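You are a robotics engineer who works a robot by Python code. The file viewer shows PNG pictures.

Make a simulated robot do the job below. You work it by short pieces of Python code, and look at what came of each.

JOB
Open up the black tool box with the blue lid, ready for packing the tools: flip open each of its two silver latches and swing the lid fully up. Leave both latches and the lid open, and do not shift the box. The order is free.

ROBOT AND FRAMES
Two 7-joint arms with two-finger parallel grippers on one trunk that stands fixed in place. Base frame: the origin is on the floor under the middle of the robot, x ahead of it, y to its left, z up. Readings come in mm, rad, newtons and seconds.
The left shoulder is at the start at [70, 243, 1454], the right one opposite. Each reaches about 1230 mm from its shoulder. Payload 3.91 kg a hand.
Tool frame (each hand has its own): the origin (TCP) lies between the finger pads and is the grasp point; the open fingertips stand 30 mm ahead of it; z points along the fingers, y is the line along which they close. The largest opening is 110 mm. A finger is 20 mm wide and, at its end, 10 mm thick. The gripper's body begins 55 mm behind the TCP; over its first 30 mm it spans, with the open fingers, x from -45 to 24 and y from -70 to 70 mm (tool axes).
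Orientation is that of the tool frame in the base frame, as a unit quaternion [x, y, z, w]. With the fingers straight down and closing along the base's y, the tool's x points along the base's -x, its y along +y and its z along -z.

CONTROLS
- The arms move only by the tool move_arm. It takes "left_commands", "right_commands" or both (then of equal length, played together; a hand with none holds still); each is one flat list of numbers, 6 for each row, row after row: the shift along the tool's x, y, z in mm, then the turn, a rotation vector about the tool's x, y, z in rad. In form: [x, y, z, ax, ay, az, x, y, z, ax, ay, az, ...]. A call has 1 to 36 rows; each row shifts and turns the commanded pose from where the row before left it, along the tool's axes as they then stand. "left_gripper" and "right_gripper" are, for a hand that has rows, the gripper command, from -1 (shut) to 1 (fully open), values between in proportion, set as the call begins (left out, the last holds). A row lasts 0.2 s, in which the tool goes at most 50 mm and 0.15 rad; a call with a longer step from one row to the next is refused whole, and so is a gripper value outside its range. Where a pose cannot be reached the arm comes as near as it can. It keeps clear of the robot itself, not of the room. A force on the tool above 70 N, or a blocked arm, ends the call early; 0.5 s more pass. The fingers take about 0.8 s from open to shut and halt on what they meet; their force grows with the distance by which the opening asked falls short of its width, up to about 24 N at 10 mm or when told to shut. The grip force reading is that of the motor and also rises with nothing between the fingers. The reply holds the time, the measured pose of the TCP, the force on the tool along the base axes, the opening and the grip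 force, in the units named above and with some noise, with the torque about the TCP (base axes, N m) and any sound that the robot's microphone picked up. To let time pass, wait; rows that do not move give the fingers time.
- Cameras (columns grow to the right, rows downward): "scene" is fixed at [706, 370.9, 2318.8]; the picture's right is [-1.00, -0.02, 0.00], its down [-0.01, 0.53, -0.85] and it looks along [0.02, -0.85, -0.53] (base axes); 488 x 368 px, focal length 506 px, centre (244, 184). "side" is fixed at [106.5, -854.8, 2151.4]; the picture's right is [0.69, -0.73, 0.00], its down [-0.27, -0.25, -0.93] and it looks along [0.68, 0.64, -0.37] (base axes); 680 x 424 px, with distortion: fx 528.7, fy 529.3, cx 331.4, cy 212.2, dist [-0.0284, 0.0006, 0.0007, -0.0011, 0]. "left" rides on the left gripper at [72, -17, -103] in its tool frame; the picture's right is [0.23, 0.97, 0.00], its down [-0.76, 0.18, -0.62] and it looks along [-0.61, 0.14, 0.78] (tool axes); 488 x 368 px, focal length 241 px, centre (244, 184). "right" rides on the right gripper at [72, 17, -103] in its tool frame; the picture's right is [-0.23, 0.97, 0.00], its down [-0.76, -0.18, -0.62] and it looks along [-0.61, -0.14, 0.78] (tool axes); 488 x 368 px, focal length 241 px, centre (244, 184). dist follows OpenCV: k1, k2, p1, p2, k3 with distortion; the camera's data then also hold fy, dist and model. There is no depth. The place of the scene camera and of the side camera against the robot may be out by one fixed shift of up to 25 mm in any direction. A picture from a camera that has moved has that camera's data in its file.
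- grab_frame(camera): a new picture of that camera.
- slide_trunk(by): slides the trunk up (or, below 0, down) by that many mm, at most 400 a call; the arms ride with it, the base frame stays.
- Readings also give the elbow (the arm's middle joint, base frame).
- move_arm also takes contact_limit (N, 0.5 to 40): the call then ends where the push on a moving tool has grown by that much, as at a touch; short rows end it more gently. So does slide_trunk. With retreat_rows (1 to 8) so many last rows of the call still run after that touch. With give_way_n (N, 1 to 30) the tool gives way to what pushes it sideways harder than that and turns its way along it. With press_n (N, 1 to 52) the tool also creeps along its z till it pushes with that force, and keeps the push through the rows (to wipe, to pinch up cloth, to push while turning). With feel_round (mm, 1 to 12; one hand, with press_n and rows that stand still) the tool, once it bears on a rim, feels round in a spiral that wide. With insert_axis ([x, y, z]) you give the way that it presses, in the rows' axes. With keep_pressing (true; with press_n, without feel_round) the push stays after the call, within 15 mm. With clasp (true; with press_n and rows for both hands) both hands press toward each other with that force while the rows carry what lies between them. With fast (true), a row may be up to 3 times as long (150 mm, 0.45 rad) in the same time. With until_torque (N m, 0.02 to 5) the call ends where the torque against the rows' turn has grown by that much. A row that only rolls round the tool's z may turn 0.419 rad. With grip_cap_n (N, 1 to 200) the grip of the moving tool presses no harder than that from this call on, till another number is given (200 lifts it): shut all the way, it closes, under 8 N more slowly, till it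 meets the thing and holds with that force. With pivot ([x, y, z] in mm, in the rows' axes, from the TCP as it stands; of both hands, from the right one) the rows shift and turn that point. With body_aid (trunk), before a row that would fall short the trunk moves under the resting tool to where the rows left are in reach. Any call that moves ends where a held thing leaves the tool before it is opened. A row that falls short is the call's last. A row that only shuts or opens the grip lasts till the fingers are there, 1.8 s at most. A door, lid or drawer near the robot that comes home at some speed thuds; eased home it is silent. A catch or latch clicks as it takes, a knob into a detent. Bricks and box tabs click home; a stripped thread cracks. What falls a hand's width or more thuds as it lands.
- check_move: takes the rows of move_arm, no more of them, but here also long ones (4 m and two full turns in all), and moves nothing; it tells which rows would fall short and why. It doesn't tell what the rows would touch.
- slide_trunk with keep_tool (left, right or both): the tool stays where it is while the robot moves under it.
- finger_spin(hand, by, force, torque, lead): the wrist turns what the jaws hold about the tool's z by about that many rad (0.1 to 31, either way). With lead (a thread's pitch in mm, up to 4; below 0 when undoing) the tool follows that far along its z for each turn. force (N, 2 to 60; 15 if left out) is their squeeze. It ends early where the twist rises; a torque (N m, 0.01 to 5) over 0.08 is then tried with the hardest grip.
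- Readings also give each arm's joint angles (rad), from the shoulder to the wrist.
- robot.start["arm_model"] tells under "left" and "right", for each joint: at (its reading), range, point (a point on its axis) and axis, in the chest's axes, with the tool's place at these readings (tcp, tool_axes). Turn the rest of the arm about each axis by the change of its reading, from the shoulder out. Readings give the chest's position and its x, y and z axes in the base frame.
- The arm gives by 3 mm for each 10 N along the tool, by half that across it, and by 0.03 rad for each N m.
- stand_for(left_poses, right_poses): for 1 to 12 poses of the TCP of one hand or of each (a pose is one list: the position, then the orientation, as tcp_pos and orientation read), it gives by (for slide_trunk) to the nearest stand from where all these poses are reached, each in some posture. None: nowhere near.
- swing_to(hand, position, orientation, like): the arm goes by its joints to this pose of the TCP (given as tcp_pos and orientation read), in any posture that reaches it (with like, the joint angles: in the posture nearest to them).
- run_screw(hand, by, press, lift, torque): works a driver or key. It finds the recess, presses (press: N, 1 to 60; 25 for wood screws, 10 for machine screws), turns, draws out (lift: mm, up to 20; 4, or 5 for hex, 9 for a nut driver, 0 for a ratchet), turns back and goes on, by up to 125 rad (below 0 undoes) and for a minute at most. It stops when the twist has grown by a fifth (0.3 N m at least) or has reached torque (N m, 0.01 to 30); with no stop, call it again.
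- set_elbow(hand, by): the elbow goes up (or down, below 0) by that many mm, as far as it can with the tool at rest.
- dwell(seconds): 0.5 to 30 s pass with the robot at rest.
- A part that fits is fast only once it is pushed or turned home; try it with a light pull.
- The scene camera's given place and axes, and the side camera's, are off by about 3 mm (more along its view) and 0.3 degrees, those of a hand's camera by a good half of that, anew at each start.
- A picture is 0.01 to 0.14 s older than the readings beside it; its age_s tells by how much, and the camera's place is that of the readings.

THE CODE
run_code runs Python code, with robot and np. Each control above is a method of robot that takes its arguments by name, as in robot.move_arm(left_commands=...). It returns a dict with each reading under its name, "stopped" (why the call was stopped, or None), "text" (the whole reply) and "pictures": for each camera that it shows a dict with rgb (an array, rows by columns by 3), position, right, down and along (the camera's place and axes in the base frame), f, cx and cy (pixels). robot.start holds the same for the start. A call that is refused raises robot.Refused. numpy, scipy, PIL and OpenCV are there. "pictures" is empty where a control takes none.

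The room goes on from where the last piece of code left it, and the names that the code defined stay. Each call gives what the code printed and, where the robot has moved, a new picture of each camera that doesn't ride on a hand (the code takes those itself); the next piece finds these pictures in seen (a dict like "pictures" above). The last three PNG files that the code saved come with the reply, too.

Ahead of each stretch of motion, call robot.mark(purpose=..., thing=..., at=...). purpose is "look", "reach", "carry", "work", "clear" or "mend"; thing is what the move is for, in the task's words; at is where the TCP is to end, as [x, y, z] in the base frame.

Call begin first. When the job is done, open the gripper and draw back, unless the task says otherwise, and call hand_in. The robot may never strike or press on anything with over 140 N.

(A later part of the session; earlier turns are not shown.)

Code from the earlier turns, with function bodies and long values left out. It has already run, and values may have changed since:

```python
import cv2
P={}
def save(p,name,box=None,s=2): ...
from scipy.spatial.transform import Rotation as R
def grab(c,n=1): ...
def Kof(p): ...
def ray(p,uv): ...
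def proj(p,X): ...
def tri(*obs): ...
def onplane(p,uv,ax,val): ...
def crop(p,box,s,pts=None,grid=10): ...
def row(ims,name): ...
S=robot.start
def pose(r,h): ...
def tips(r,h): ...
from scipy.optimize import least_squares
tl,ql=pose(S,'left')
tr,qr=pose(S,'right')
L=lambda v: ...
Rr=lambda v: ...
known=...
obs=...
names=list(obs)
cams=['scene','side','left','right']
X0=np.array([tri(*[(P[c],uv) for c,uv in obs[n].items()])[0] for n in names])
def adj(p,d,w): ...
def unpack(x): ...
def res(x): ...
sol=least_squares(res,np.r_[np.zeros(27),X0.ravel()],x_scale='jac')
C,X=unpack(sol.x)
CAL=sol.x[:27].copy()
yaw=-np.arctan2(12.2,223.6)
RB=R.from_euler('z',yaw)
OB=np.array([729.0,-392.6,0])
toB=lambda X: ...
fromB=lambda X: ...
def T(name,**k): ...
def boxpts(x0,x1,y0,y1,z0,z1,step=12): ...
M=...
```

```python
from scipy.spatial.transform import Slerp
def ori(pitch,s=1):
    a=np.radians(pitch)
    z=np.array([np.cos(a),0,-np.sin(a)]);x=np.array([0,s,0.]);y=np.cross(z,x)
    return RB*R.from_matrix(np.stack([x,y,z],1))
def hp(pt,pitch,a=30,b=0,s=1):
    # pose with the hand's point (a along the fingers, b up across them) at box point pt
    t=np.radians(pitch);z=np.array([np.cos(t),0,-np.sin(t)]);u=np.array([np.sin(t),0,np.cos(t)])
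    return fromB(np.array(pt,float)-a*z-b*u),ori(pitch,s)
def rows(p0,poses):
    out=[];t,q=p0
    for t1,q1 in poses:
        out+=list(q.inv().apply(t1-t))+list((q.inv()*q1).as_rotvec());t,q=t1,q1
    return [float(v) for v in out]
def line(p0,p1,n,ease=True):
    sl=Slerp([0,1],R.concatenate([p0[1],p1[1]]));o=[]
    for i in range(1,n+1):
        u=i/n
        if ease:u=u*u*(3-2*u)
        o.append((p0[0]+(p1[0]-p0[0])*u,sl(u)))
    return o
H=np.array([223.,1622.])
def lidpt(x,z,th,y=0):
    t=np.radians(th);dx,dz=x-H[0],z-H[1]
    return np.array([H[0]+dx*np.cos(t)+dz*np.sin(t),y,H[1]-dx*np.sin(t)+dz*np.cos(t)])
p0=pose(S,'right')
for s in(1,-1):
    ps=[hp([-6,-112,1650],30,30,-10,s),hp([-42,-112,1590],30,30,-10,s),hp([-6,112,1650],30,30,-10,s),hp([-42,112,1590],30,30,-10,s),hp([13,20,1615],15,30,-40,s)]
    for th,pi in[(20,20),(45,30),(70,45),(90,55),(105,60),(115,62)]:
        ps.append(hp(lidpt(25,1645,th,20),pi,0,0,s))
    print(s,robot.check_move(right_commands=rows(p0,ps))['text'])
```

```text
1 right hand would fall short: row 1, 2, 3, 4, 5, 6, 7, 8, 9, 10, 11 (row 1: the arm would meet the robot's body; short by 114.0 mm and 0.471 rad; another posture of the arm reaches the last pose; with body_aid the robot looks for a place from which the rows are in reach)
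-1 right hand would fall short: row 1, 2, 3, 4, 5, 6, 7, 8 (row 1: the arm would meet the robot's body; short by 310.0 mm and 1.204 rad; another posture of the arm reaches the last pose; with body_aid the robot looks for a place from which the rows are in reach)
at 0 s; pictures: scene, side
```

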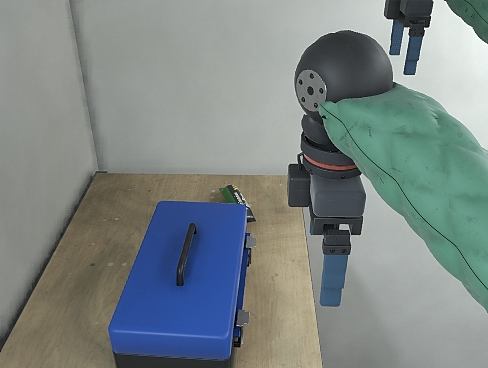

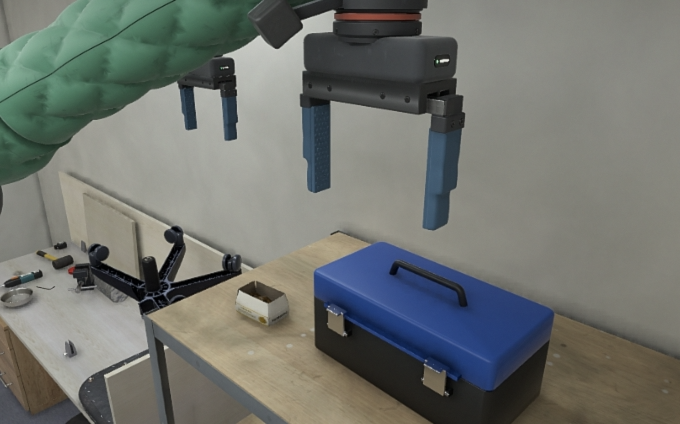

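```python
AM=S['arm_model']
chp=np.array(S['chest position']);chR=np.array(S['chest axes']).T
def fk(h,q,dz=0):
    m=AM[h];Rm=np.eye(3);t=np.zeros(3);pts=[]
    for i in range(7):
        p=np.array(m['point'][i]);a=np.array(m['axis'][i]);a=a/np.linalg.norm(a)
        pts.append(Rm@p+t)
        Ri=cv2.Rodrigues(a*(q[i]-m['at'][i]))[0]
        t=Rm@(p-Ri@p)+t;Rm=Rm@Ri
    W=lambda v:chR@v+chp+[0,0,dz]
    return W(Rm@np.array(m['tcp'])+t),R.from_matrix(chR@Rm@np.array(m['tool_axes']).T),np.array([W(p) for p in pts])
q0=np.array(S['right_joint angles'])
t,q,pts=fk('right',q0);print(t,q.as_quat(),pts)
def swivel(pts):
    s,e,w=pts[1],pts[3],pts[5];n=(w-s)/np.linalg.norm(w-s)
    up=np.array([0,0,1.])-n[2]*n;up/=np.linalg.norm(up);rt=np.cross(n,up)
    return np.degrees(np.arctan2((e-s)@rt,(e-s)@up))
def ik(h,ps,qi,sw=None):
    rg=np.array(AM[h]['range'])
    def f(q):
        t,r,pts=fk(h,q)
        e=list((t-ps[0])/100)+list((r*ps[1].inv()).as_rotvec()*2)+list((q-qi)*0.003)
        if sw is not None:e.append((swivel(pts)-sw)/300)
        return e
    s=least_squares(f,np.clip(qi,rg[:,0]+1e-3,rg[:,1]-1e-3),bounds=(rg[:,0],rg[:,1]))
    return s.x,np.linalg.norm(s.fun[:6])*100
print(swivel(pts))
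for s in(1,-1):
  for sw in(30,50,70,90,110):
    tgt=hp([-6,-112,1660],30,30,-10,s);qq=q0.copy();sw0=swivel(pts);em=0
    for i,ps in enumerate(line(p0,tgt,10,False)):
        qq,e=ik('right',ps,qq,sw0+(sw-sw0)*(i+1)/10);em=max(e,em)
    print(s,sw,qq,round(e,1),round(em,1),fk('right',qq)[2][3].round())
```

```text
[ 419.546 -597.025 2037.255] [-0.001  1.    -0.001  0.002] [[  69.479 -156.315 1452.311]
 [  69.463 -242.915 1452.347]
 [ 100.598 -227.929 1610.842]
 [ 188.684 -226.48  1980.924]
 [ 262.026 -332.817 2081.883]
 [ 418.645 -596.524 2227.273]
 [ 418.911 -596.666 2172.268]]
-23.21855842803282
1 30 [ 2.967 -0.145  2.485  2.019  1.608  0.616  3.002] 2.9 10.3 [ 192. -187. 1977.]
1 50 [ 2.967 -0.144  2.486  2.018  1.607  0.616  3.002] 3.1 10.3 [ 192. -188. 1978.]
1 70 [ 2.967 -0.142  2.487  2.018  1.606  0.616  3.002] 3.4 10.9 [ 192. -189. 1978.]
1 90 [ 2.967 -0.14   2.487  2.017  1.605  0.615  3.002] 3.7 11.2 [ 192. -190. 1978.]
1 110 [ 2.967 -0.139  2.488  2.016  1.604  0.615  3.002] 4.0 11.3 [ 192. -191. 1978.]
-1 30 [ 2.967 -0.146  2.485  2.014  1.581  0.615 -0.108] 1.1 1.1 [ 192. -187. 1977.]
-1 50 [ 2.967 -0.144  2.486  2.013  1.58   0.615 -0.109] 1.5 1.5 [ 192. -188. 1978.]
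-1 70 [ 2.967 -0.143  2.486  2.013  1.58   0.615 -0.11 ] 2.0 2.0 [ 192. -189. 1978.]
-1 90 [ 2.967 -0.141  2.487  2.012  1.579  0.615 -0.11 ] 2.5 2.5 [ 192. -189. 1978.]
-1 110 [ 2.967 -0.139  2.488  2.011  1.579  0.615 -0.111] 2.9 2.9 [ 192. -190. 1978.]
at 0 s; pictures: none, as the robot has not moved
```

```python
sols={}
for s in(1,-1):
  for sw in(45,70,90,120):
    tgt=hp([-25,-112,1690],30,30,-10,s)
    best=[]
    for j5 in(-2,0,2):
      for j6 in(-.8,.8):
       for j7 in(-2,2):
        qq,e=ik('right',tgt,np.array([2,1,.8,2,j5,j6,j7]),sw)
        if e<.5 and abs(swivel(fk('right',qq)[2])-sw)<2 and not any(np.abs(qq-b).max()<.1 for b in best):best.append(qq)
    best.sort(key=lambda b:np.linalg.norm(b-q0));sols[s,sw]=best
    for b in best[:2]:print(s,sw,b,round(np.linalg.norm(b-q0),2),fk('right',b)[2][3].round())
for key in[(1,70),(-1,70)]:
    b=sols[key][0];print(key)
    for u in np.linspace(0,1,9):
        t,q,pts=fk('right',q0+(b-q0)*u);print(t.round(),q.apply([0,0,1]),pts[3].round(),pts[5].round())
    s=key[0];qq=b
    ps=[hp([-6,-112,1650],30,30,-10,s),hp([-42,-112,1590],30,30,-10,s),hp([-6,112,1650],30,30,-10,s),hp([-42,112,1590],30,30,-10,s),hp([13,20,1615],15,30,-40,s)]
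    for th,pi in[(20,20),(45,30),(70,45),(90,55),(105,60),(115,62)]:
        ps.append(hp(lidpt(25,1645,th,20),pi,0,0,s))
    for p_ in ps:
        qq,e=ik('right',p_,qq);pts=fk('right',qq)[2];print('  ',qq,round(e,1),pts[3].round(),pts[5].round())
```

```text
1 120 [ 1.576  1.293 -0.793  2.009  1.21  -1.484  2.232] 5.05 [ 243. -756. 1479.]
1 120 [ 1.577  1.294 -0.795  2.009 -1.931  1.484 -0.909] 5.14 [ 243. -756. 1479.]
-1 120 [ 1.576  1.293 -0.793  2.01  -1.931  1.484  2.232] 4.17 [ 243. -756. 1479.]
-1 120 [ 1.576  1.293 -0.793  2.01   1.21  -1.484 -0.91 ] 5.88 [ 243. -756. 1479.]
Traceback (most recent call last):
  File "code9", line 15, in <module>
    b=sols[key][0];print(key)
      ~~~~~~~~~^^^
IndexError: list index out of range
at 0 s; pictures: none, as the robot has not moved
```

```python
def jobposes(s):
    ps=[hp([-6,-112,1650],30,30,-10,s),hp([-42,-112,1590],30,30,-10,s),hp([-6,112,1650],30,30,-10,s),hp([-42,112,1590],30,30,-10,s),hp([13,20,1615],15,30,-40,s)]
    for th,pi in[(20,20),(45,30),(70,45),(90,55),(105,60),(115,62)]:
        ps.append(hp(lidpt(25,1645,th,20),pi,0,0,s))
    return ps
for key in[(-1,120),(1,120)]:
  for b in sols[key][:2]:
    print(key,b)
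    for u in np.linspace(0,1,9):
        t,q,pts=fk('right',q0+(b-q0)*u);print(t.round(),q.apply([0,0,1]),pts[3].round(),pts[5].round())
qq=sols[-1,120][0]
for p_ in jobposes(-1):
    qq,e=ik('right',p_,qq);pts=fk('right',qq)[2];print('  ',qq,round(e,1),pts[3].round(),pts[5].round())
pl=pose(S,'left')
for s in(1,-1):print(s,robot.check_move(left_commands=rows(pl,jobposes(s)))['text'])
```

```text
(-1, 120) [ 1.576  1.293 -0.793  2.01  -1.931  1.484  2.232]
[ 420. -597. 2037.] [ 0.005 -0.002 -1.   ] [ 189. -226. 1981.] [ 419. -597. 2227.]
[ 281. -774. 1918.] [-0.383  0.112 -0.917] [ 264. -323. 1952.] [ 354. -795. 2092.]
[ 101. -821. 1870.] [-0.666  0.397 -0.632] [ 324. -413. 1900.] [ 228. -896. 1990.]
[ -26. -758. 1915.] [-0.644  0.732 -0.222] [ 365. -494. 1831.] [  96. -897. 1957.]
[ -29. -640. 2012.] [-0.285  0.951  0.122] [ 385. -566. 1753.] [  25. -821. 1989.]
[ 103. -527. 2087.] [0.25  0.941 0.227] [ 382. -628. 1672.] [  56. -706. 2044.]
[ 320. -461. 2072.] [0.708 0.703 0.069] [ 357. -680. 1596.] [ 186. -594. 2058.]
[ 538. -456. 1940.] [ 0.916  0.331 -0.227] [ 310. -723. 1529.] [ 363. -519. 1983.]
[ 677. -502. 1714.] [ 0.865 -0.047 -0.5  ] [ 243. -756. 1479.] [ 513. -493. 1809.]
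(-1, 120) [ 1.576  1.293 -0.793  2.01   1.21  -1.484 -0.91 ]
[ 420. -597. 2037.] [ 0.005 -0.002 -1.   ] [ 189. -226. 1981.] [ 419. -597. 2227.]
[ 360. -835. 1907.] [ 0.03  -0.21  -0.977] [ 264. -323. 1952.] [ 354. -795. 2092.]
[ 187. -989. 1829.] [-0.216 -0.489 -0.845] [ 324. -413. 1900.] [ 228. -896. 1990.]
[  -24. -1015.  1869.] [-0.634 -0.621 -0.462] [ 365. -494. 1831.] [  96. -897. 1957.]
[-140. -909. 2026.] [-0.866 -0.461  0.192] [ 385. -566. 1753.] [  25. -821. 1989.]
[ -51. -724. 2200.] [-0.56  -0.094  0.823] [ 382. -627. 1672.] [  56. -706. 2044.]
[ 227. -555. 2239.] [0.22  0.209 0.953] [ 357. -680. 1596.] [ 185. -594. 2058.]
[ 535. -478. 2055.] [0.9   0.217 0.378] [ 310. -723. 1529.] [ 363. -519. 1983.]
[ 677. -502. 1714.] [ 0.865 -0.047 -0.5  ] [ 243. -756. 1479.] [ 513. -493. 1809.]
(1, 120) [ 1.576  1.293 -0.793  2.009  1.21  -1.484  2.232]
[ 420. -597. 2037.] [ 0.005 -0.002 -1.   ] [ 189. -226. 1981.] [ 419. -597. 2227.]
[ 360. -835. 1907.] [ 0.03  -0.21  -0.977] [ 264. -323. 1952.] [ 354. -795. 2092.]
[ 187. -989. 1830.] [-0.216 -0.489 -0.845] [ 324. -413. 1900.] [ 228. -896. 1990.]
[  -24. -1015.  1869.] [-0.633 -0.621 -0.461] [ 365. -494. 1831.] [  96. -897. 1957.]
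[-140. -909. 2026.] [-0.866 -0.462  0.192] [ 385. -566. 1753.] [  25. -821. 1989.]
[ -51. -724. 2200.] [-0.56  -0.094  0.823] [ 382. -627. 1672.] [  56. -706. 2044.]
[ 227. -555. 2239.] [0.22  0.209 0.953] [ 357. -680. 1596.] [ 186. -594. 2058.]
[ 535. -478. 2055.] [0.9   0.217 0.378] [ 310. -723. 1529.] [ 364. -519. 1983.]
[ 677. -502. 1714.] [ 0.865 -0.047 -0.5  ] [ 243. -756. 1479.] [ 513. -493. 1809.]
(1, 120) [ 1.577  1.294 -0.795  2.009 -1.931  1.484 -0.909]
[ 420. -597. 2037.] [ 0.005 -0.002 -1.   ] [ 189. -226. 1981.] [ 419. -597. 2227.]
[ 281. -774. 1918.] [-0.383  0.112 -0.917] [ 263. -323. 1952.] [ 354. -795. 2093.]
[ 101. -821. 1870.] [-0.665  0.397 -0.632] [ 324. -413. 1900.] [ 227. -896. 1990.]
[ -27. -758. 1915.] [-0.644  0.732 -0.222] [ 365. -494. 1831.] [  96. -897. 1957.]
[ -30. -640. 2012.] [-0.285  0.951  0.121] [ 384. -566. 1753.] [  24. -821. 1990.]
[ 103. -527. 2087.] [0.25  0.941 0.226] [ 382. -628. 1673.] [  55. -706. 2044.]
[ 320. -460. 2072.] [0.708 0.703 0.069] [ 356. -680. 1596.] [ 185. -594. 2059.]
[ 538. -456. 1940.] [ 0.916  0.331 -0.227] [ 309. -723. 1529.] [ 363. -519. 1983.]
[ 677. -502. 1714.] [ 0.865 -0.047 -0.5  ] [ 243. -756. 1479.] [ 513. -493. 1809.]
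   [ 1.514  1.318 -0.82   2.028 -1.967  1.405  2.252] 0.0 [ 232. -760. 1468.] [ 532. -494. 1769.]
   [ 1.439  1.451 -0.855  2.161 -1.969  1.292  2.328] 0.0 [ 164. -777. 1464.] [ 496. -492. 1709.]
   [ 1.667  0.965 -0.975  2.128 -2.137  1.661  2.586] 0.0 [ 399. -670. 1505.] [ 544. -270. 1769.]
   [ 1.597  1.036 -0.986  2.268 -2.165  1.644  2.67 ] 0.0 [ 371. -692. 1481.] [ 508. -268. 1709.]
   [ 1.546  1.178 -0.959  2.173 -2.342  1.327  2.546] 0.0 [ 305. -731. 1468.] [ 541. -362. 1711.]
   [ 1.634  1.062 -0.964  1.987 -2.243  1.395  2.423] 0.0 [ 357. -701. 1492.] [ 597. -365. 1776.]
   [ 1.761  0.905 -0.976  1.707 -2.109  1.54   2.263] 0.0 [ 417. -649. 1541.] [ 665. -369. 1873.]
   [ 1.871  0.709 -1.018  1.305 -2.014  1.696  2.078] 0.0 [ 475. -571. 1598.] [ 773. -375. 1950.]
   [ 1.938  0.54  -1.062  0.927 -2.001  1.749  1.91 ] 0.0 [ 511. -493. 1642.] [ 867. -380. 1976.]
   [ 1.983  0.395 -1.095  0.596 -2.017  1.725  1.758] 0.0 [ 532. -421. 1673.] [ 931. -384. 1972.]
   [ 2.035  0.238 -1.118  0.232 -2.037  1.647  1.589] 0.0 [ 539. -338. 1706.] [ 968. -386. 1959.]
1 left hand would fall short: row 1, 2, 3, 6, 7, 8, 9, 10, 11 (row 1: joint 7 at its end (1 is at the shoulder); short by 102.0 mm and 0.349 rad; no clear posture reaches the last pose from here; with body_aid the robot looks for a place from which the rows are in reach)
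-1 left hand would fall short: row 1, 2, 8, 9, 10, 11 (row 1: the arm would meet the robot's body; short by 108.0 mm and 0.367 rad; no clear posture reaches the last pose from here; with body_aid the robot looks for a place from which the rows are in reach)
at 0 s; pictures: scene, side
```

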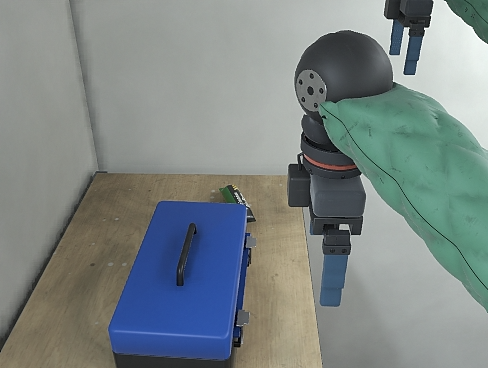

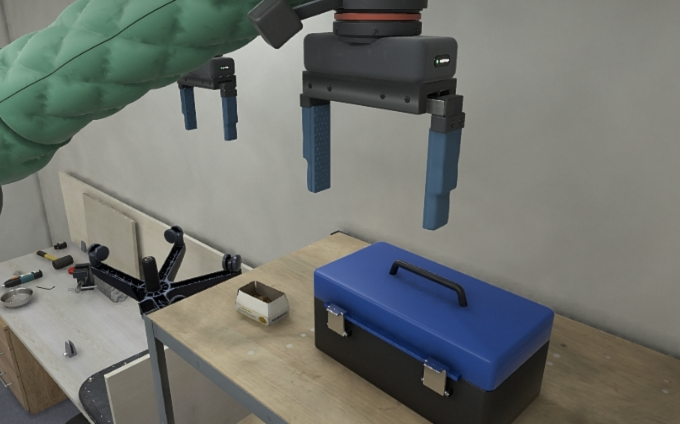

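```python
hover=hp([-70,-112,1740],30,30,-10,-1)
like,e=ik('right',hover,sols[-1,120][0],125);print(like,e,fk('right',like)[2][3])
robot.mark(purpose='reach',thing='right silver latch',at=[float(v) for v in hover[0]])
try:
    r=robot.swing_to(hand='right',position=[float(v) for v in hover[0]],orientation=[float(v) for v in hover[1].as_quat()],like=[float(v) for v in like])
    print(r['text'])
except robot.Refused as ex: print('refused',ex)
```

```text
[ 1.674  1.284 -0.767  2.011 -1.869  1.591  2.225] 9.732413952214943e-05 [ 243.564 -754.33  1497.142]
refused it found no way there; nothing moved
at 0 s; pictures: scene, side
```

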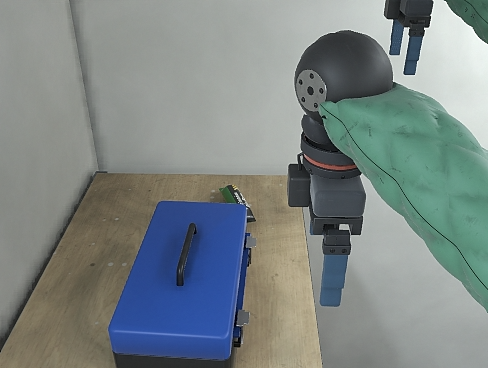

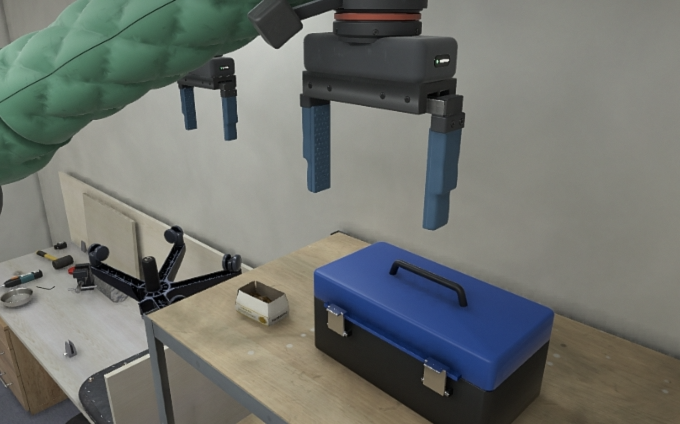

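```python
import time,re
def ori3(pitch,yw,roll):
    # roll 0: fingers close sideways, camera under/behind; roll +-90: close in the upright plane
    return RB*R.from_euler('z',yw,degrees=True)*R.from_euler('y',pitch-90,degrees=True)*R.from_quat([0,1,0,0])*R.from_euler('z',roll,degrees=True)
def chk(h,ps,start=None):
    t=robot.check_move(**{h+'_commands':rows(start or pose(S,h),ps)})['text']
    return re.sub(r'; with body_aid.*','',t)
t0=time.time()
for h,yl in[('right',-112),('right',112),('left',112),('left',-112)]:
  for pitch in(90,60,30):
    for yw in((0,35) if h=='right' else (0,-35)):
      if pitch==90 and yw:continue
      for roll in((0,-90) if h=='right' else (0,90,-90)):
        q=ori3(pitch,yw,roll);t=fromB([-6,yl,1640])-q.apply([0,0,30])
        print(h,yl,pitch,yw,roll,chk(h,[(t,q)])[:140])
print(time.time()-t0)
```

```text
right -112 90 0 0 every row is in reach
right -112 90 0 -90 every row is in reach
right -112 60 0 0 every row is in reach
right -112 60 0 -90 every row is in reach
right -112 60 35 0 every row is in reach
right -112 60 35 -90 every row is in reach
right -112 30 0 0 right hand would fall short: row 1 (row 1: the arm would meet the robot's body; short by 235.0 mm and 0.524 rad; another posture of the arm 
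right -112 30 0 -90 right hand would fall short: row 1 (row 1: the arm would meet the robot's body; short by 323.0 mm and 1.222 rad; another posture of the arm 
right -112 30 35 0 every row is in reach
right -112 30 35 -90 every row is in reach
right 112 90 0 0 right hand would fall short: row 1 (row 1: the arm would meet the robot's body; short by 175.0 mm and 0.017 rad; another posture of the arm 
right 112 90 0 -90 right hand would fall short: row 1 (row 1: the arm would meet the robot's body; short by 175.0 mm and 0.471 rad; another posture of the arm 
right 112 60 0 0 right hand would fall short: row 1 (row 1: the arm would meet the robot's body; short by 412.0 mm and 0.384 rad; another posture of the arm 
right 112 60 0 -90 right hand would fall short: row 1 (row 1: the arm would meet the robot's body; short by 421.0 mm and 1.187 rad; another posture of the arm 
right 112 60 35 0 right hand would fall short: row 1 (row 1: the arm would meet the robot's body; short by 367.0 mm and 0.489 rad; another posture of the arm 
right 112 60 35 -90 right hand would fall short: row 1 (row 1: the arm would meet the robot's body; short by 412.0 mm and 1.588 rad; another posture of the arm 
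right 112 30 0 0 right hand would fall short: row 1 (row 1: the arm would meet the robot's body; short by 434.0 mm and 0.803 rad; another posture of the arm 
right 112 30 0 -90 right hand would fall short: row 1 (row 1: the arm would meet the robot's body; short by 468.0 mm and 1.484 rad; another posture of the arm 
right 112 30 35 0 right hand would fall short: row 1 (row 1: the arm would meet the robot's body; short by 397.0 mm and 0.838 rad; another posture of the arm 
right 112 30 35 -90 right hand would fall short: row 1 (row 1: the arm would meet the robot's body; short by 454.0 mm and 1.85 rad; another posture of the arm r
left 112 90 0 0 every row is in reach
left 112 90 0 90 left hand would fall short: row 1 (row 1: joint 6, 7 at its end (1 is at the shoulder); short by 111.0 mm and 0.471 rad; another posture of 
left 112 90 0 -90 every row is in reach
left 112 60 0 0 every row is in reach
left 112 60 0 90 left hand would fall short: row 1 (row 1: joint 7 at its end (1 is at the shoulder); short by 102.0 mm and 0.454 rad; another posture of the
left 112 60 0 -90 every row is in reach
left 112 60 -35 0 every row is in reach
left 112 60 -35 90 left hand would fall short: row 1 (row 1: joint 6, 7 at its end (1 is at the shoulder); short by 173.0 mm and 1.047 rad; another posture of 
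left 112 60 -35 -90 every row is in reach
left 112 30 0 0 every row is in reach
left 112 30 0 90 every row is in reach
left 112 30 0 -90 every row is in reach
left 112 30 -35 0 every row is in reach
left 112 30 -35 90 left hand would fall short: row 1 (row 1: joint 7 at its end (1 is at the shoulder); short by 141.0 mm and 0.89 rad; another posture of the 
left 112 30 -35 -90 every row is in reach
left -112 90 0 0 left hand would fall short: row 1 (row 1: the arm would meet the robot's body; short by 208.0 mm and 0.017 rad; no clear posture reaches the
left -112 90 0 90 left hand would fall short: row 1 (row 1: joint 6, 7 at its end (1 is at the shoulder); short by 184.0 mm and 0.559 rad; no clear posture re
left -112 90 0 -90 left hand would fall short: row 1 (row 1: the arm would meet the robot's body; short by 245.0 mm and 0.698 rad; no clear posture reaches the
left -112 60 0 0 left hand would fall short: row 1 (row 1: the arm would meet the robot's body; short by 182.0 mm and 0.175 rad; no clear posture reaches the
left -112 60 0 90 left hand would fall short: row 1 (row 1: joint 7 at its end (1 is at the shoulder); short by 167.0 mm and 0.524 rad; no clear posture reach
left -112 60 0 -90 left hand would fall short: row 1 (row 1: the arm would meet the robot's body; short by 157.0 mm and 0.471 rad; no clear posture reaches the
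left -112 60 -35 0 left hand would fall short: row 1 (row 1: the arm would meet the robot's body; short by 31.0 mm and 0.052 rad; another posture of the arm re
left -112 60 -35 90 left hand would fall short: row 1 (row 1: joint 6, 7 at its end (1 is at the shoulder); short by 250.0 mm and 1.082 rad; another posture of 
left -112 60 -35 -90 left hand would fall short: row 1 (row 1: the arm would meet the robot's body; short by 109.0 mm and 0.209 rad; another posture of the arm r
left -112 30 0 0 left hand would fall short: row 1 (row 1: the arm would meet the robot's body; short by 147.0 mm and 0.279 rad; no clear posture reaches the
left -112 30 0 90 left hand would fall short: row 1 (row 1: the arm would meet the robot's body; short by 87.0 mm and 0.297 rad; no clear posture reaches the 
left -112 30 0 -90 left hand would fall short: row 1 (row 1: the arm would meet the robot's body; short by 111.0 mm and 0.367 rad; no clear posture reaches the
left -112 30 -35 0 left hand would fall short: row 1 (row 1: the arm would meet the robot's body; short by 22.0 mm and 0.052 rad; another posture of the arm re
left -112 30 -35 90 left hand would fall short: row 1 (row 1: joint 7 at its end (1 is at the shoulder); short by 195.0 mm and 0.873 rad; another posture of the
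left -112 30 -35 -90 left hand would fall short: row 1 (row 1: the arm would meet the robot's body; short by 55.0 mm and 0.14 rad; another posture of the arm rea
25.958365201950073
at 0 s; pictures: scene, side
```

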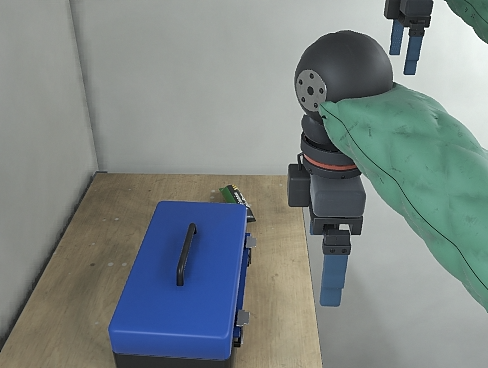

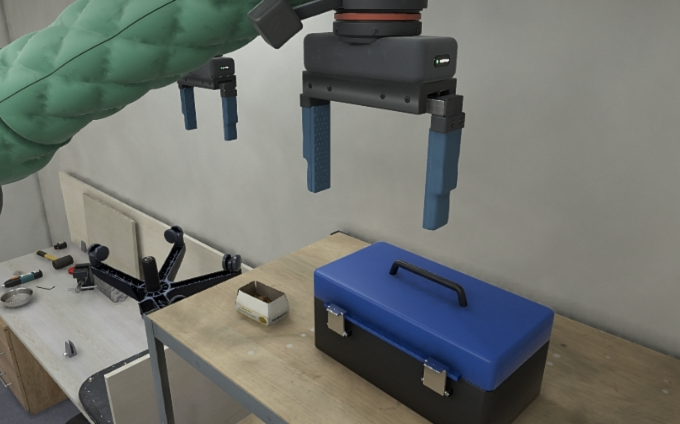

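```python
def ori4(pitch,yw,s=-1):
    # fingers close in the plane square to the hinge; yw turns the hand about its closing line
    z=np.array([1.,0,0]);x=np.array([0,s,0.]);y=np.cross(z,x)
    return RB*R.from_euler('y',pitch,degrees=True)*R.from_euler('z',yw,degrees=True)*R.from_matrix(np.stack([x,y,z],1))
def hp4(pt,pitch,yw,a=30,b=0,c=0,s=-1):
    # a along fingers, b up across them, c to the hand's left
    q=ori4(pitch,yw,s);return fromB(pt)-q.apply([s*c,s*b,a]),q
print(ori4(0,0,-1).as_matrix(), ori3(30,0,-90).as_matrix())
for pi,yw in[(45,0),(50,0),(45,15),(35,20),(30,25),(20,30)]:
    print(pi,yw,chk('right',[hp4([-6,-112,1650],pi,yw,30,-10),hp4([-35,-112,1620],pi,yw,30,-10),hp4([-45,-112,1585],pi,yw,30,-10)])[:150])
for yl in(-60,-110):
  for yw in(30,45,55):
    ps=[hp4([-6,-112,1650],35,30,30,-10),hp4([-15,yl,1615],15,yw,30,-40,-10),hp4([13,yl,1615],15,yw,30,-40,-10)]
    for th,pi,k in[(20,20,1),(45,30,.7),(70,45,.3),(90,55,0),(105,58,0),(115,58,0)]:
        ps.append(hp4(lidpt(25,1645,th,yl),pi,yw*k,0,0))
    print(yl,yw,chk('right',ps)[:170])
```

```text
[[-0.054  0.     0.999]
 [-0.999  0.    -0.054]
 [ 0.    -1.    -0.   ]] [[-0.054 -0.499  0.865]
 [-0.999  0.027 -0.047]
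 [-0.    -0.866 -0.5  ]]
45 0 right hand would fall short: row 1, 2, 3 (row 1: the arm would meet the robot's body; short by 250.0 mm and 0.908 rad; another posture of the arm reac
50 0 every row is in reach
45 15 every row is in reach
35 20 every row is in reach
30 25 every row is in reach
20 30 right hand would fall short: row 1, 2, 3 (row 1: the arm would meet the robot's body; short by 298.0 mm and 1.396 rad; another posture of the arm reac
-60 30 every row is in reach
-60 45 every row is in reach
-60 55 every row is in reach
-110 30 right hand would fall short: row 9 (row 9: the arm is stretched; short by 8.0 mm and 0.0 rad; no clear posture reaches the last pose from here; it does with the tool turn
-110 45 right hand would fall short: row 9 (row 9: the arm is stretched; short by 8.0 mm and 0.0 rad; no clear posture reaches the last pose from here; it does with the tool turn
-110 55 right hand would fall short: row 9 (row 9: the arm is stretched; short by 7.0 mm and 0.0 rad; no clear posture reaches the last pose from here; it does with the tool turn
at 0 s; pictures: scene, side
```

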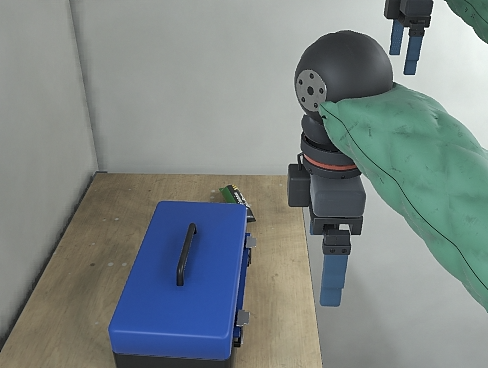

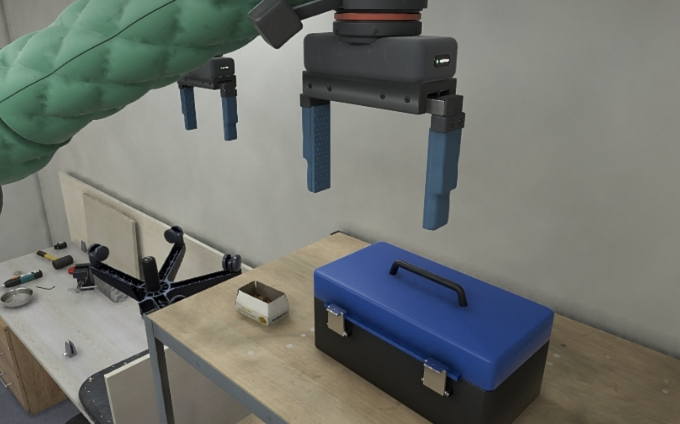

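```python
base=[hp4([-6,-112,1650],55,0,30,-10),hp4([-35,-112,1620],55,0,30,-10),hp4([-45,-112,1585],55,0,30,-10)]
for pi in(45,35,25):
    print(pi,chk('right',base[:1]+[hp4([-6,-112,1640],pi,0,30,-10),hp4([-35,-112,1620],pi,0,30,-10),hp4([-45,-112,1585],pi,0,30,-10)])[:150])
for yl in(0,-50):
  for yw in(0,15,30):
    ps=base+[hp4([-30,yl,1620],15,yw,30,-40,-10),hp4([13,yl,1615],15,yw,30,-40,-10)]
    for th,pi,k in[(20,20,1),(45,30,.7),(70,45,.3),(90,55,0),(105,58,0),(115,58,0)]:
        ps.append(hp4(lidpt(25,1645,th,yl),pi,yw*k,0,0))
    print(yl,yw,chk('right',ps)[:170])
for p_ in [base[0],base[2],hp4([13,-50,1615],15,30,30,-40,-10)]:
    qq,e=ik('right',p_,np.array([2.9,-.1,2.3,1.7,1,1,.3]));print(qq,e,fk('right',qq)[2][[3,5]].round())
```

```text
45 every row is in reach
35 every row is in reach
25 every row is in reach
0 0 right hand would fall short: row 4, 5, 6, 7, 8 (row 4: the arm would meet the robot's body; short by 72.0 mm and 0.367 rad; another posture of the arm reaches the last po
0 15 right hand would fall short: row 4 (row 4: the arm would meet the robot's body; short by 13.0 mm and 0.07 rad; another posture of the arm reaches the last pose
0 30 every row is in reach
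-50 0 right hand would fall short: row 4 (row 4: the arm would meet the robot's body; short by 25.0 mm and 0.192 rad; another posture of the arm reaches the last pose
-50 15 every row is in reach
-50 30 every row is in reach
[ 2.785 -0.264  2.322  1.809  1.01   0.936  0.483] 0.00013500236712405482 [[ 278. -128. 1939.]
 [ 599. -498. 1836.]]
[ 2.819 -0.252  2.364  1.971  1.079  0.826  0.344] 0.00018470659693778162 [[ 263. -133. 1947.]
 [ 560. -496. 1771.]]
[ 2.92   0.031  2.551  2.012  1.762  1.093 -0.473] 0.0009719151284823159 [[ 218. -280. 1972.]
 [ 555. -535. 1704.]]
at 0 s; pictures: scene, side
```

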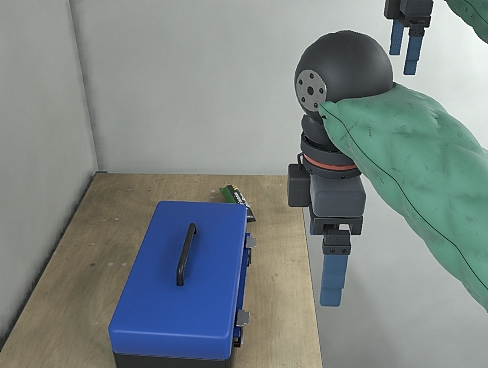

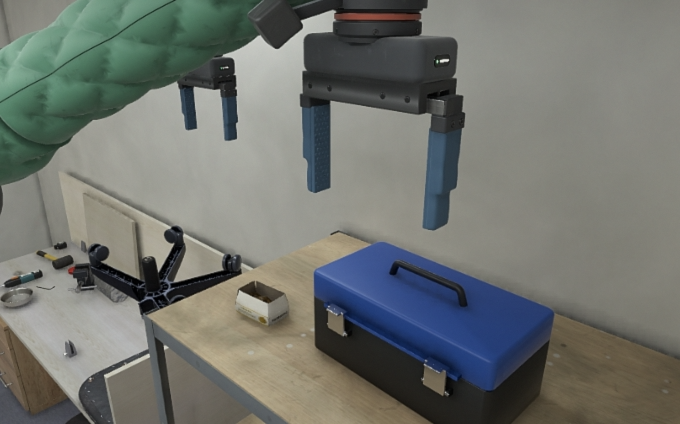

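```python
def F(v):return [float(x) for x in v]
def show(r,h):
    t,q=pose(r,h)
    print('t',r['time_s'],'stop',r['stopped'],'tcpB',toB(t).round(1),'F',r[h+'_force'],'T',r[h+'_torque'],'w',r[h+'_width'],'q',r[h+'_joint angles'],'elbow',r[h+'_elbow'])
    ex=[l for l in r['text'].split('\n') if not re.match(r'(left_|right_|time_s|chest|trunk)',l)]
    if ex:print(ex)
def maxstep(rw):
    a=np.array(rw).reshape(-1,6);return np.linalg.norm(a[:,:3],axis=1).max().round(1),np.linalg.norm(a[:,3:],axis=1).max().round(3)
def cal(c,p):
    i=cams.index(c);return adj(p,CAL[3+6*i:6+6*i]+CAL[:3],CAL[6+6*i:9+6*i]) if i<2 else p
def latchpts(yc,th=0):
    t=np.radians(th);o=[]
    for x,z,w in[(-10,1633.5,14.5),(0,1633.5,20),(11.5,1633.5,20),(-.5,1585.5,20)]:
        dx,dz=x-3.5,z-1589.5
        for s in(-1,1):o.append([3.5+dx*np.cos(t)-dz*np.sin(t),yc+s*w,1589.5+dx*np.sin(t)+dz*np.cos(t)])
    return fromB(o)
tg=hp4([-8,112,1652],30,0,30,-10)
rw=rows(pose(S,'left'),line(pose(S,'left'),tg,20));print(maxstep(rw))
c=robot.check_move(left_commands=rw)['text'];print(c)
if 'every row' in c:
    robot.mark(purpose='reach',thing='left silver latch',at=F(tg[0]))
    r=robot.move_arm(left_commands=rw,left_gripper=-1);show(r,'left');print(toB(tg[0]),(pose(r,'left')[1]*tg[1].inv()).as_rotvec(),r['chest position'])
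    cmdL=tg
    G={c:cal(c,grab(c,3)) for c in cams}
    pts=np.vstack([latchpts(112),tips(r,'left')])
    row([crop(G['left'],(100,40,400,260),4,pts,20)],'a.png')
    row([crop(G['side'],(280,260,370,350),7,pts),crop(G['scene'],(210,270,300,360),7,pts)],'b.png')
```

```text
(np.float64(27.8), np.float64(0.133))
every row is in reach
t 5.3 stop None tcpB [ -31.5  113.9 1676. ] F [0.0, -0.2, 0.1] T [-0.01, 0.02, -0.03] w 0.1 q [2.667, -0.066, -2.077, 1.672, -1.593, 1.009, 0.14] elbow [333.3, 176.1, 1922.2]
["left joints allow a turn about the tool's z of: [3.142, -2.793]"]
[ -28.981  112.    1675.66 ] [-0.    -0.004 -0.004] [8.4, -5.1, 1452.9]
at 5 s; pictures: scene, side, a.png, b.png
```

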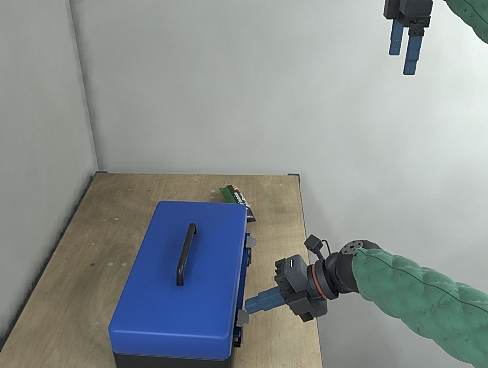

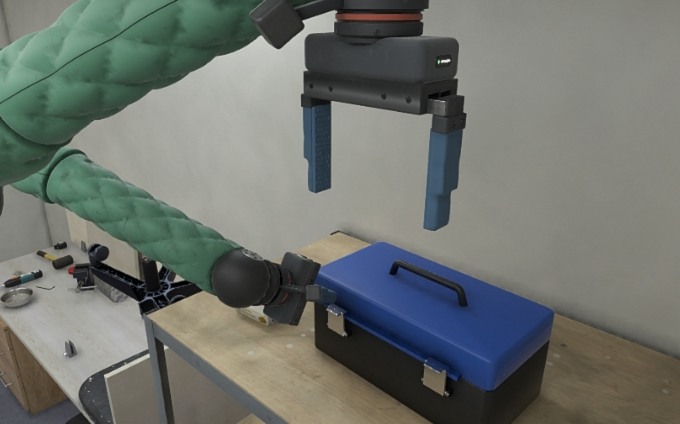

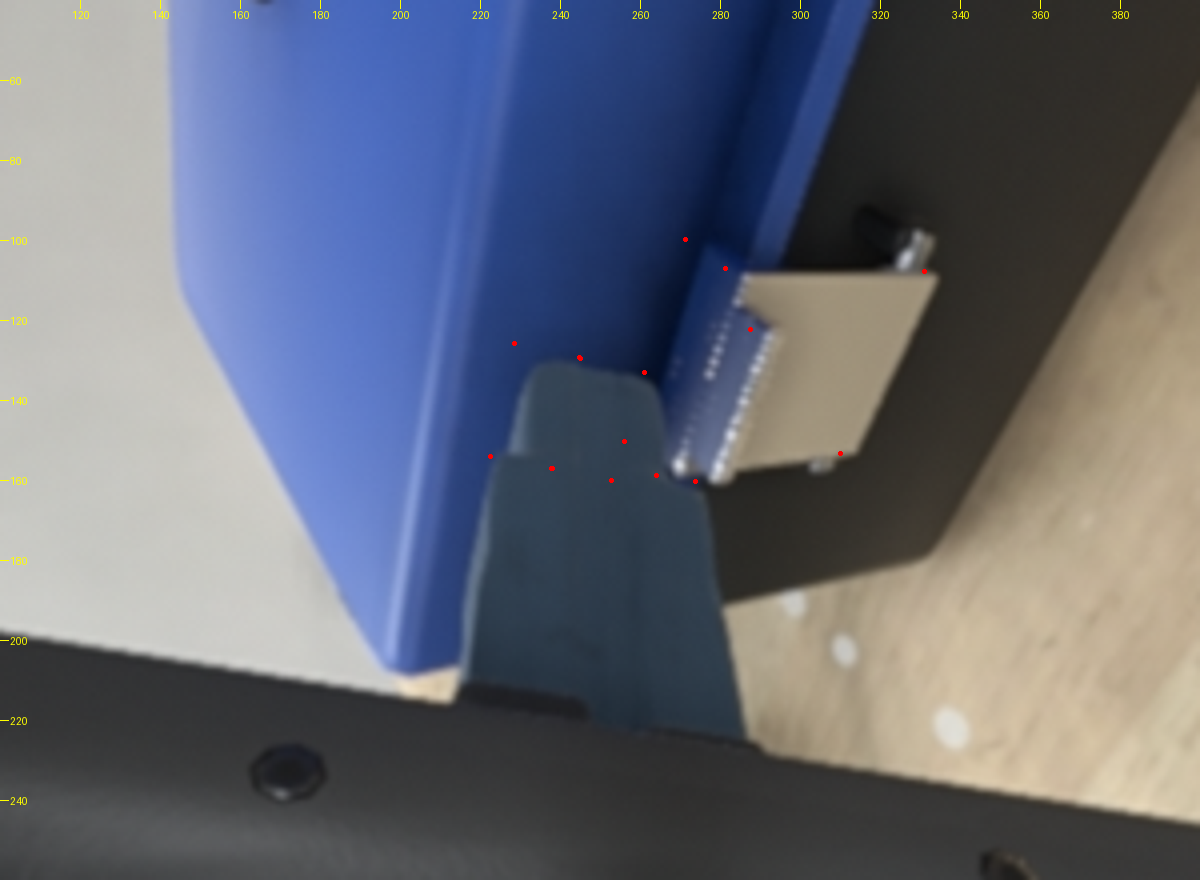

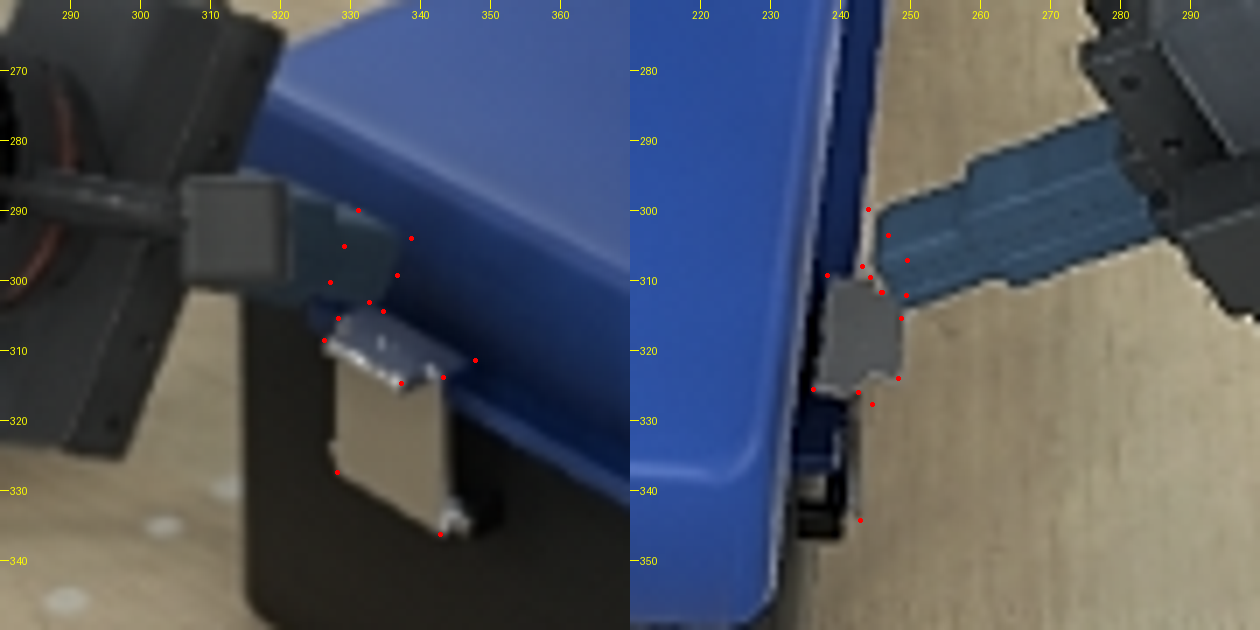

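```python
uv=np.array([(293.5,122),(279,160),(286,108),(268.5,158.5),(276.5,101),(334.5,108.7),(314,153.5)])
lp=latchpts(112)[[0,1,2,3,4,6,7]]
s_=least_squares(lambda d:(proj(G['left'],lp+RB.apply(d))-uv).ravel(),np.zeros(3));print(s_.x,s_.fun)
cur=pose(r,'left')
a=hp4([-2,112,1641],30,0,30,-10);b=hp4([-2,112,1624],30,0,30,-10)
rw=rows(cur,line(cur,a,3,False)+line(a,b,8,False))
robot.mark(purpose='reach',thing='left silver latch',at=F(hp4([-2,112,1629],30,0,30,-10)[0]))
r=robot.move_arm(left_commands=rw,contact_limit=3);show(r,'left')
def tipB(r,h,a=30,b=-10):
    t,q=pose(r,h);return toB(t+q.apply([0,-b,a])).round(1)
print(tipB(r,'left'))
def look(h,yc,th=0):
    global G
    G={c:cal(c,grab(c,2)) for c in('scene','side',h)}
    pts=np.vstack([latchpts(yc,th),tips(r,h)])
    row([crop(G[h],(100,40,400,260),3,pts,20)],'a.png')
    ims=[]
    for c in('side','scene'):
        u,v=proj(G[c],fromB([-15,yc,1610]))[0].astype(int);ims.append(crop(G[c],(u-40,v-40,u+40,v+40),6,pts))
    row(ims,'b.png')
look('left',112)
```

```text
[ 0.359  0.626 -5.006] [-0.638  0.785 -0.232 -0.03   0.486 -0.105  0.396  0.002  0.02  -0.38   0.322 -0.08  -0.347 -0.309]
t 7.9 stop stopped in row 10 (left hand): the force on the tool changed by as much as was asked; the commanded pose now lies on the row's line, as far along as the tool got tcpB [ -23.6  113.5 1655. ] F [-0.3, -0.7, 0.3] T [0.02, -0.02, -0.02] w 0.1 q [2.648, -0.08, -2.091, 1.677, -1.621, 1.005, 0.173] elbow [340.2, 170.1, 1917.3]
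["left joints allow a turn about the tool's z of: [3.142, -2.793]", "stopped in row 10 (left hand): the force on the tool changed by as much as was asked; the commanded pose now lies on the row's line, as far along as the tool got"]
[  -2.5  113.6 1631.4]
at 8 s; pictures: scene, side, a.png, b.png
```

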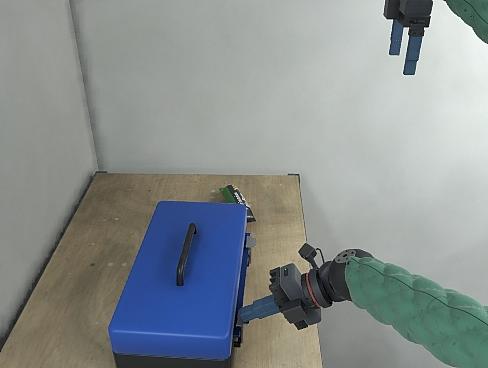

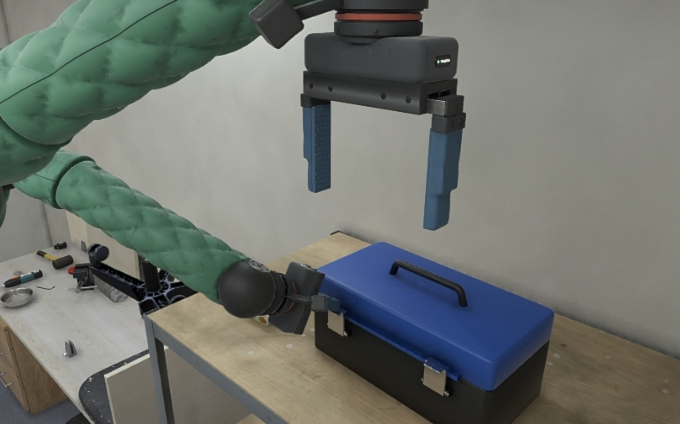

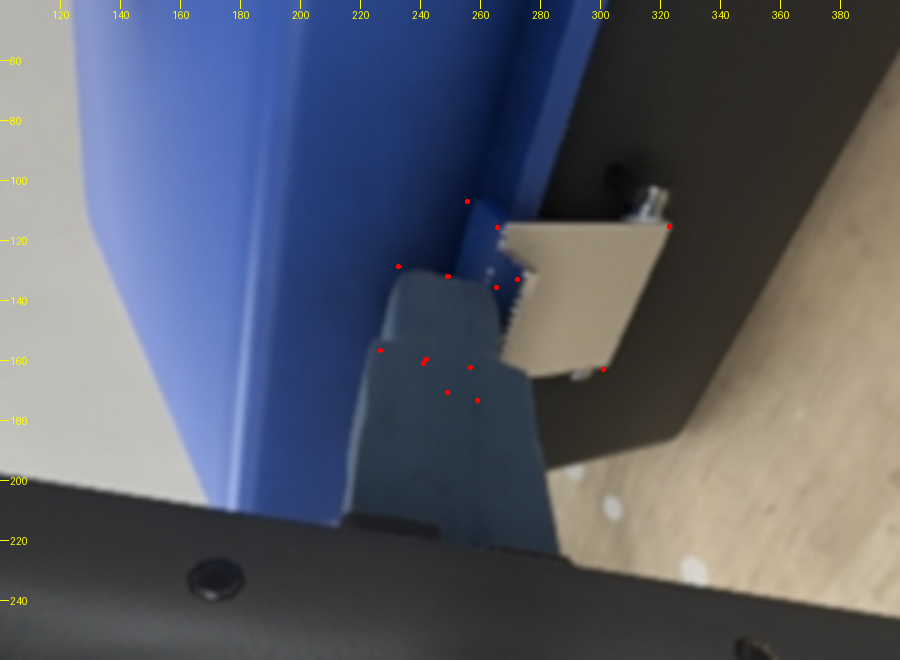

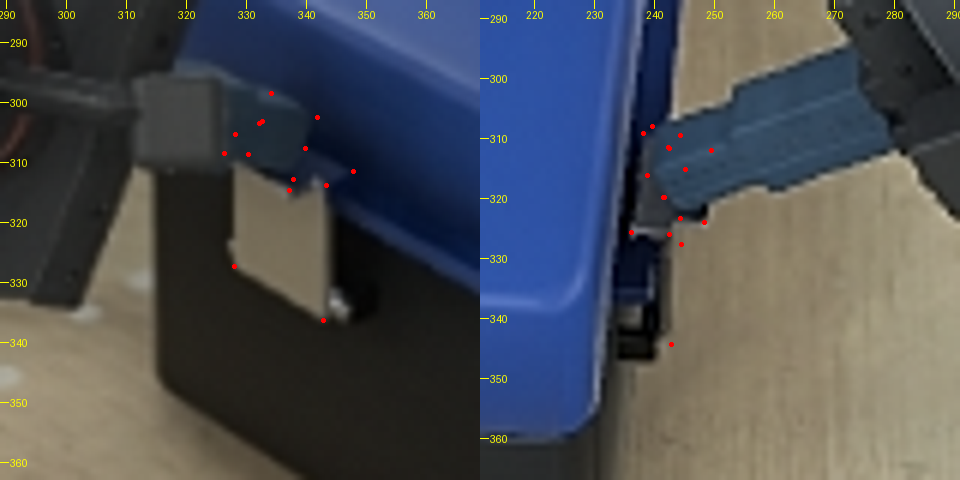

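```python
g=robot.grab_frame(camera='left');print(g['text']);print(g.keys())
for i in range(4):
    p=robot.grab_frame(camera='left')['pictures']['left'];print(p['position'],p['along'])
# camera-to-tool relation from the start
def camR(p):return R.from_matrix(np.stack([p['right'],p['down'],p['along']],1))
REL={}
for h in('left','right'):
    t,q=pose(S,h);REL[h]=(q.inv().apply(P[h]['position']-t),q.inv()*camR(P[h]));print(REL[h][0],REL[h][1].as_matrix().T)
def now(h):
    p=robot.grab_frame(camera=h)['pictures'][h];q=camR(p)*REL[h][1].inv()
    return p['position']-q.apply(REL[h][0]),q
t,q=now('left');print(toB(t),toB(t+q.apply([0,10,30])),(q*tg[1].inv()).as_rotvec())
```

```text
taken
dict_keys(['stopped', 'text', 'taken', 'pictures'])
[ 628.  -347.4 1721.3] [ 0.639  0.577 -0.509]
[ 628.  -347.4 1721.3] [ 0.639  0.577 -0.509]
[ 628.  -347.4 1721.3] [ 0.639  0.577 -0.509]
[ 628.  -347.4 1721.3] [ 0.639  0.577 -0.509]
[  71.637  -16.961 -101.723] [[ 0.224  0.974 -0.002]
 [-0.76   0.174 -0.627]
 [-0.61   0.142  0.779]]
[  71.6   17.8 -102.7] [[-0.226  0.974 -0.   ]
 [-0.762 -0.177 -0.623]
 [-0.607 -0.14   0.782]]
[ -23.313  111.297 1656.252] [  -2.136  111.29  1632.768] [-0.003 -0.008  0.002]
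at 8 s; pictures: none, as the robot has not moved
```

```python
def arc_cmds(tip0,yc,pitch,yw,plan):
    # centre of the rounded lower edge follows the latch; plan = (angle, squeeze)
    c0=np.array([-8.0,47.0]);out=[]
    for th,sq in plan:
        t=np.radians(th);dx,dz=c0[0],c0[1]-sq
        d=np.array([dx*np.cos(t)-dz*np.sin(t),dx*np.sin(t)+dz*np.cos(t)])-c0
        out.append(hp4([tip0[0]+d[0],yc,tip0[1]+d[1]],pitch,yw,30,-10))
    return out
tip0=(-2,1632)
cmdL=hp4([-2,112,1632],30,0,30,-10)
plan=[(0,1.3),(1,2.3),(4,2.4),(8,2.4),(13,2.4),(19,2.3),(25,2.1),(31,1.9),(37,1.7),(43,1.5),(48,1.3)]
ps=arc_cmds(tip0,112,30,0,plan)
robot.mark(purpose='work',thing='left silver latch',at=F(ps[-1][0]))
r=robot.move_arm(left_commands=rows(cmdL,ps));show(r,'left');cmdL=ps[-1]
print(tipB(r,'left'),toB(cmdL[0]+cmdL[1].apply([0,10,30])))
look('left',112,48)
```

```text
t 11.2 stop None tcpB [ -53.8  111.8 1632.5] F [-1.8, 0.0, -0.2] T [-0.02, 0.04, -0.05] w 0.1 q [2.618, -0.061, -2.035, 1.747, -1.67, 1.072, 0.237] elbow [355.5, 177.0, 1913.4]
["left joints allow a turn about the tool's z of: [3.142, -2.793]"]
[ -32.9  111.9 1608.7] [ -33.315  112.    1609.634]
at 11 s; pictures: scene, side, a.png, b.png
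```

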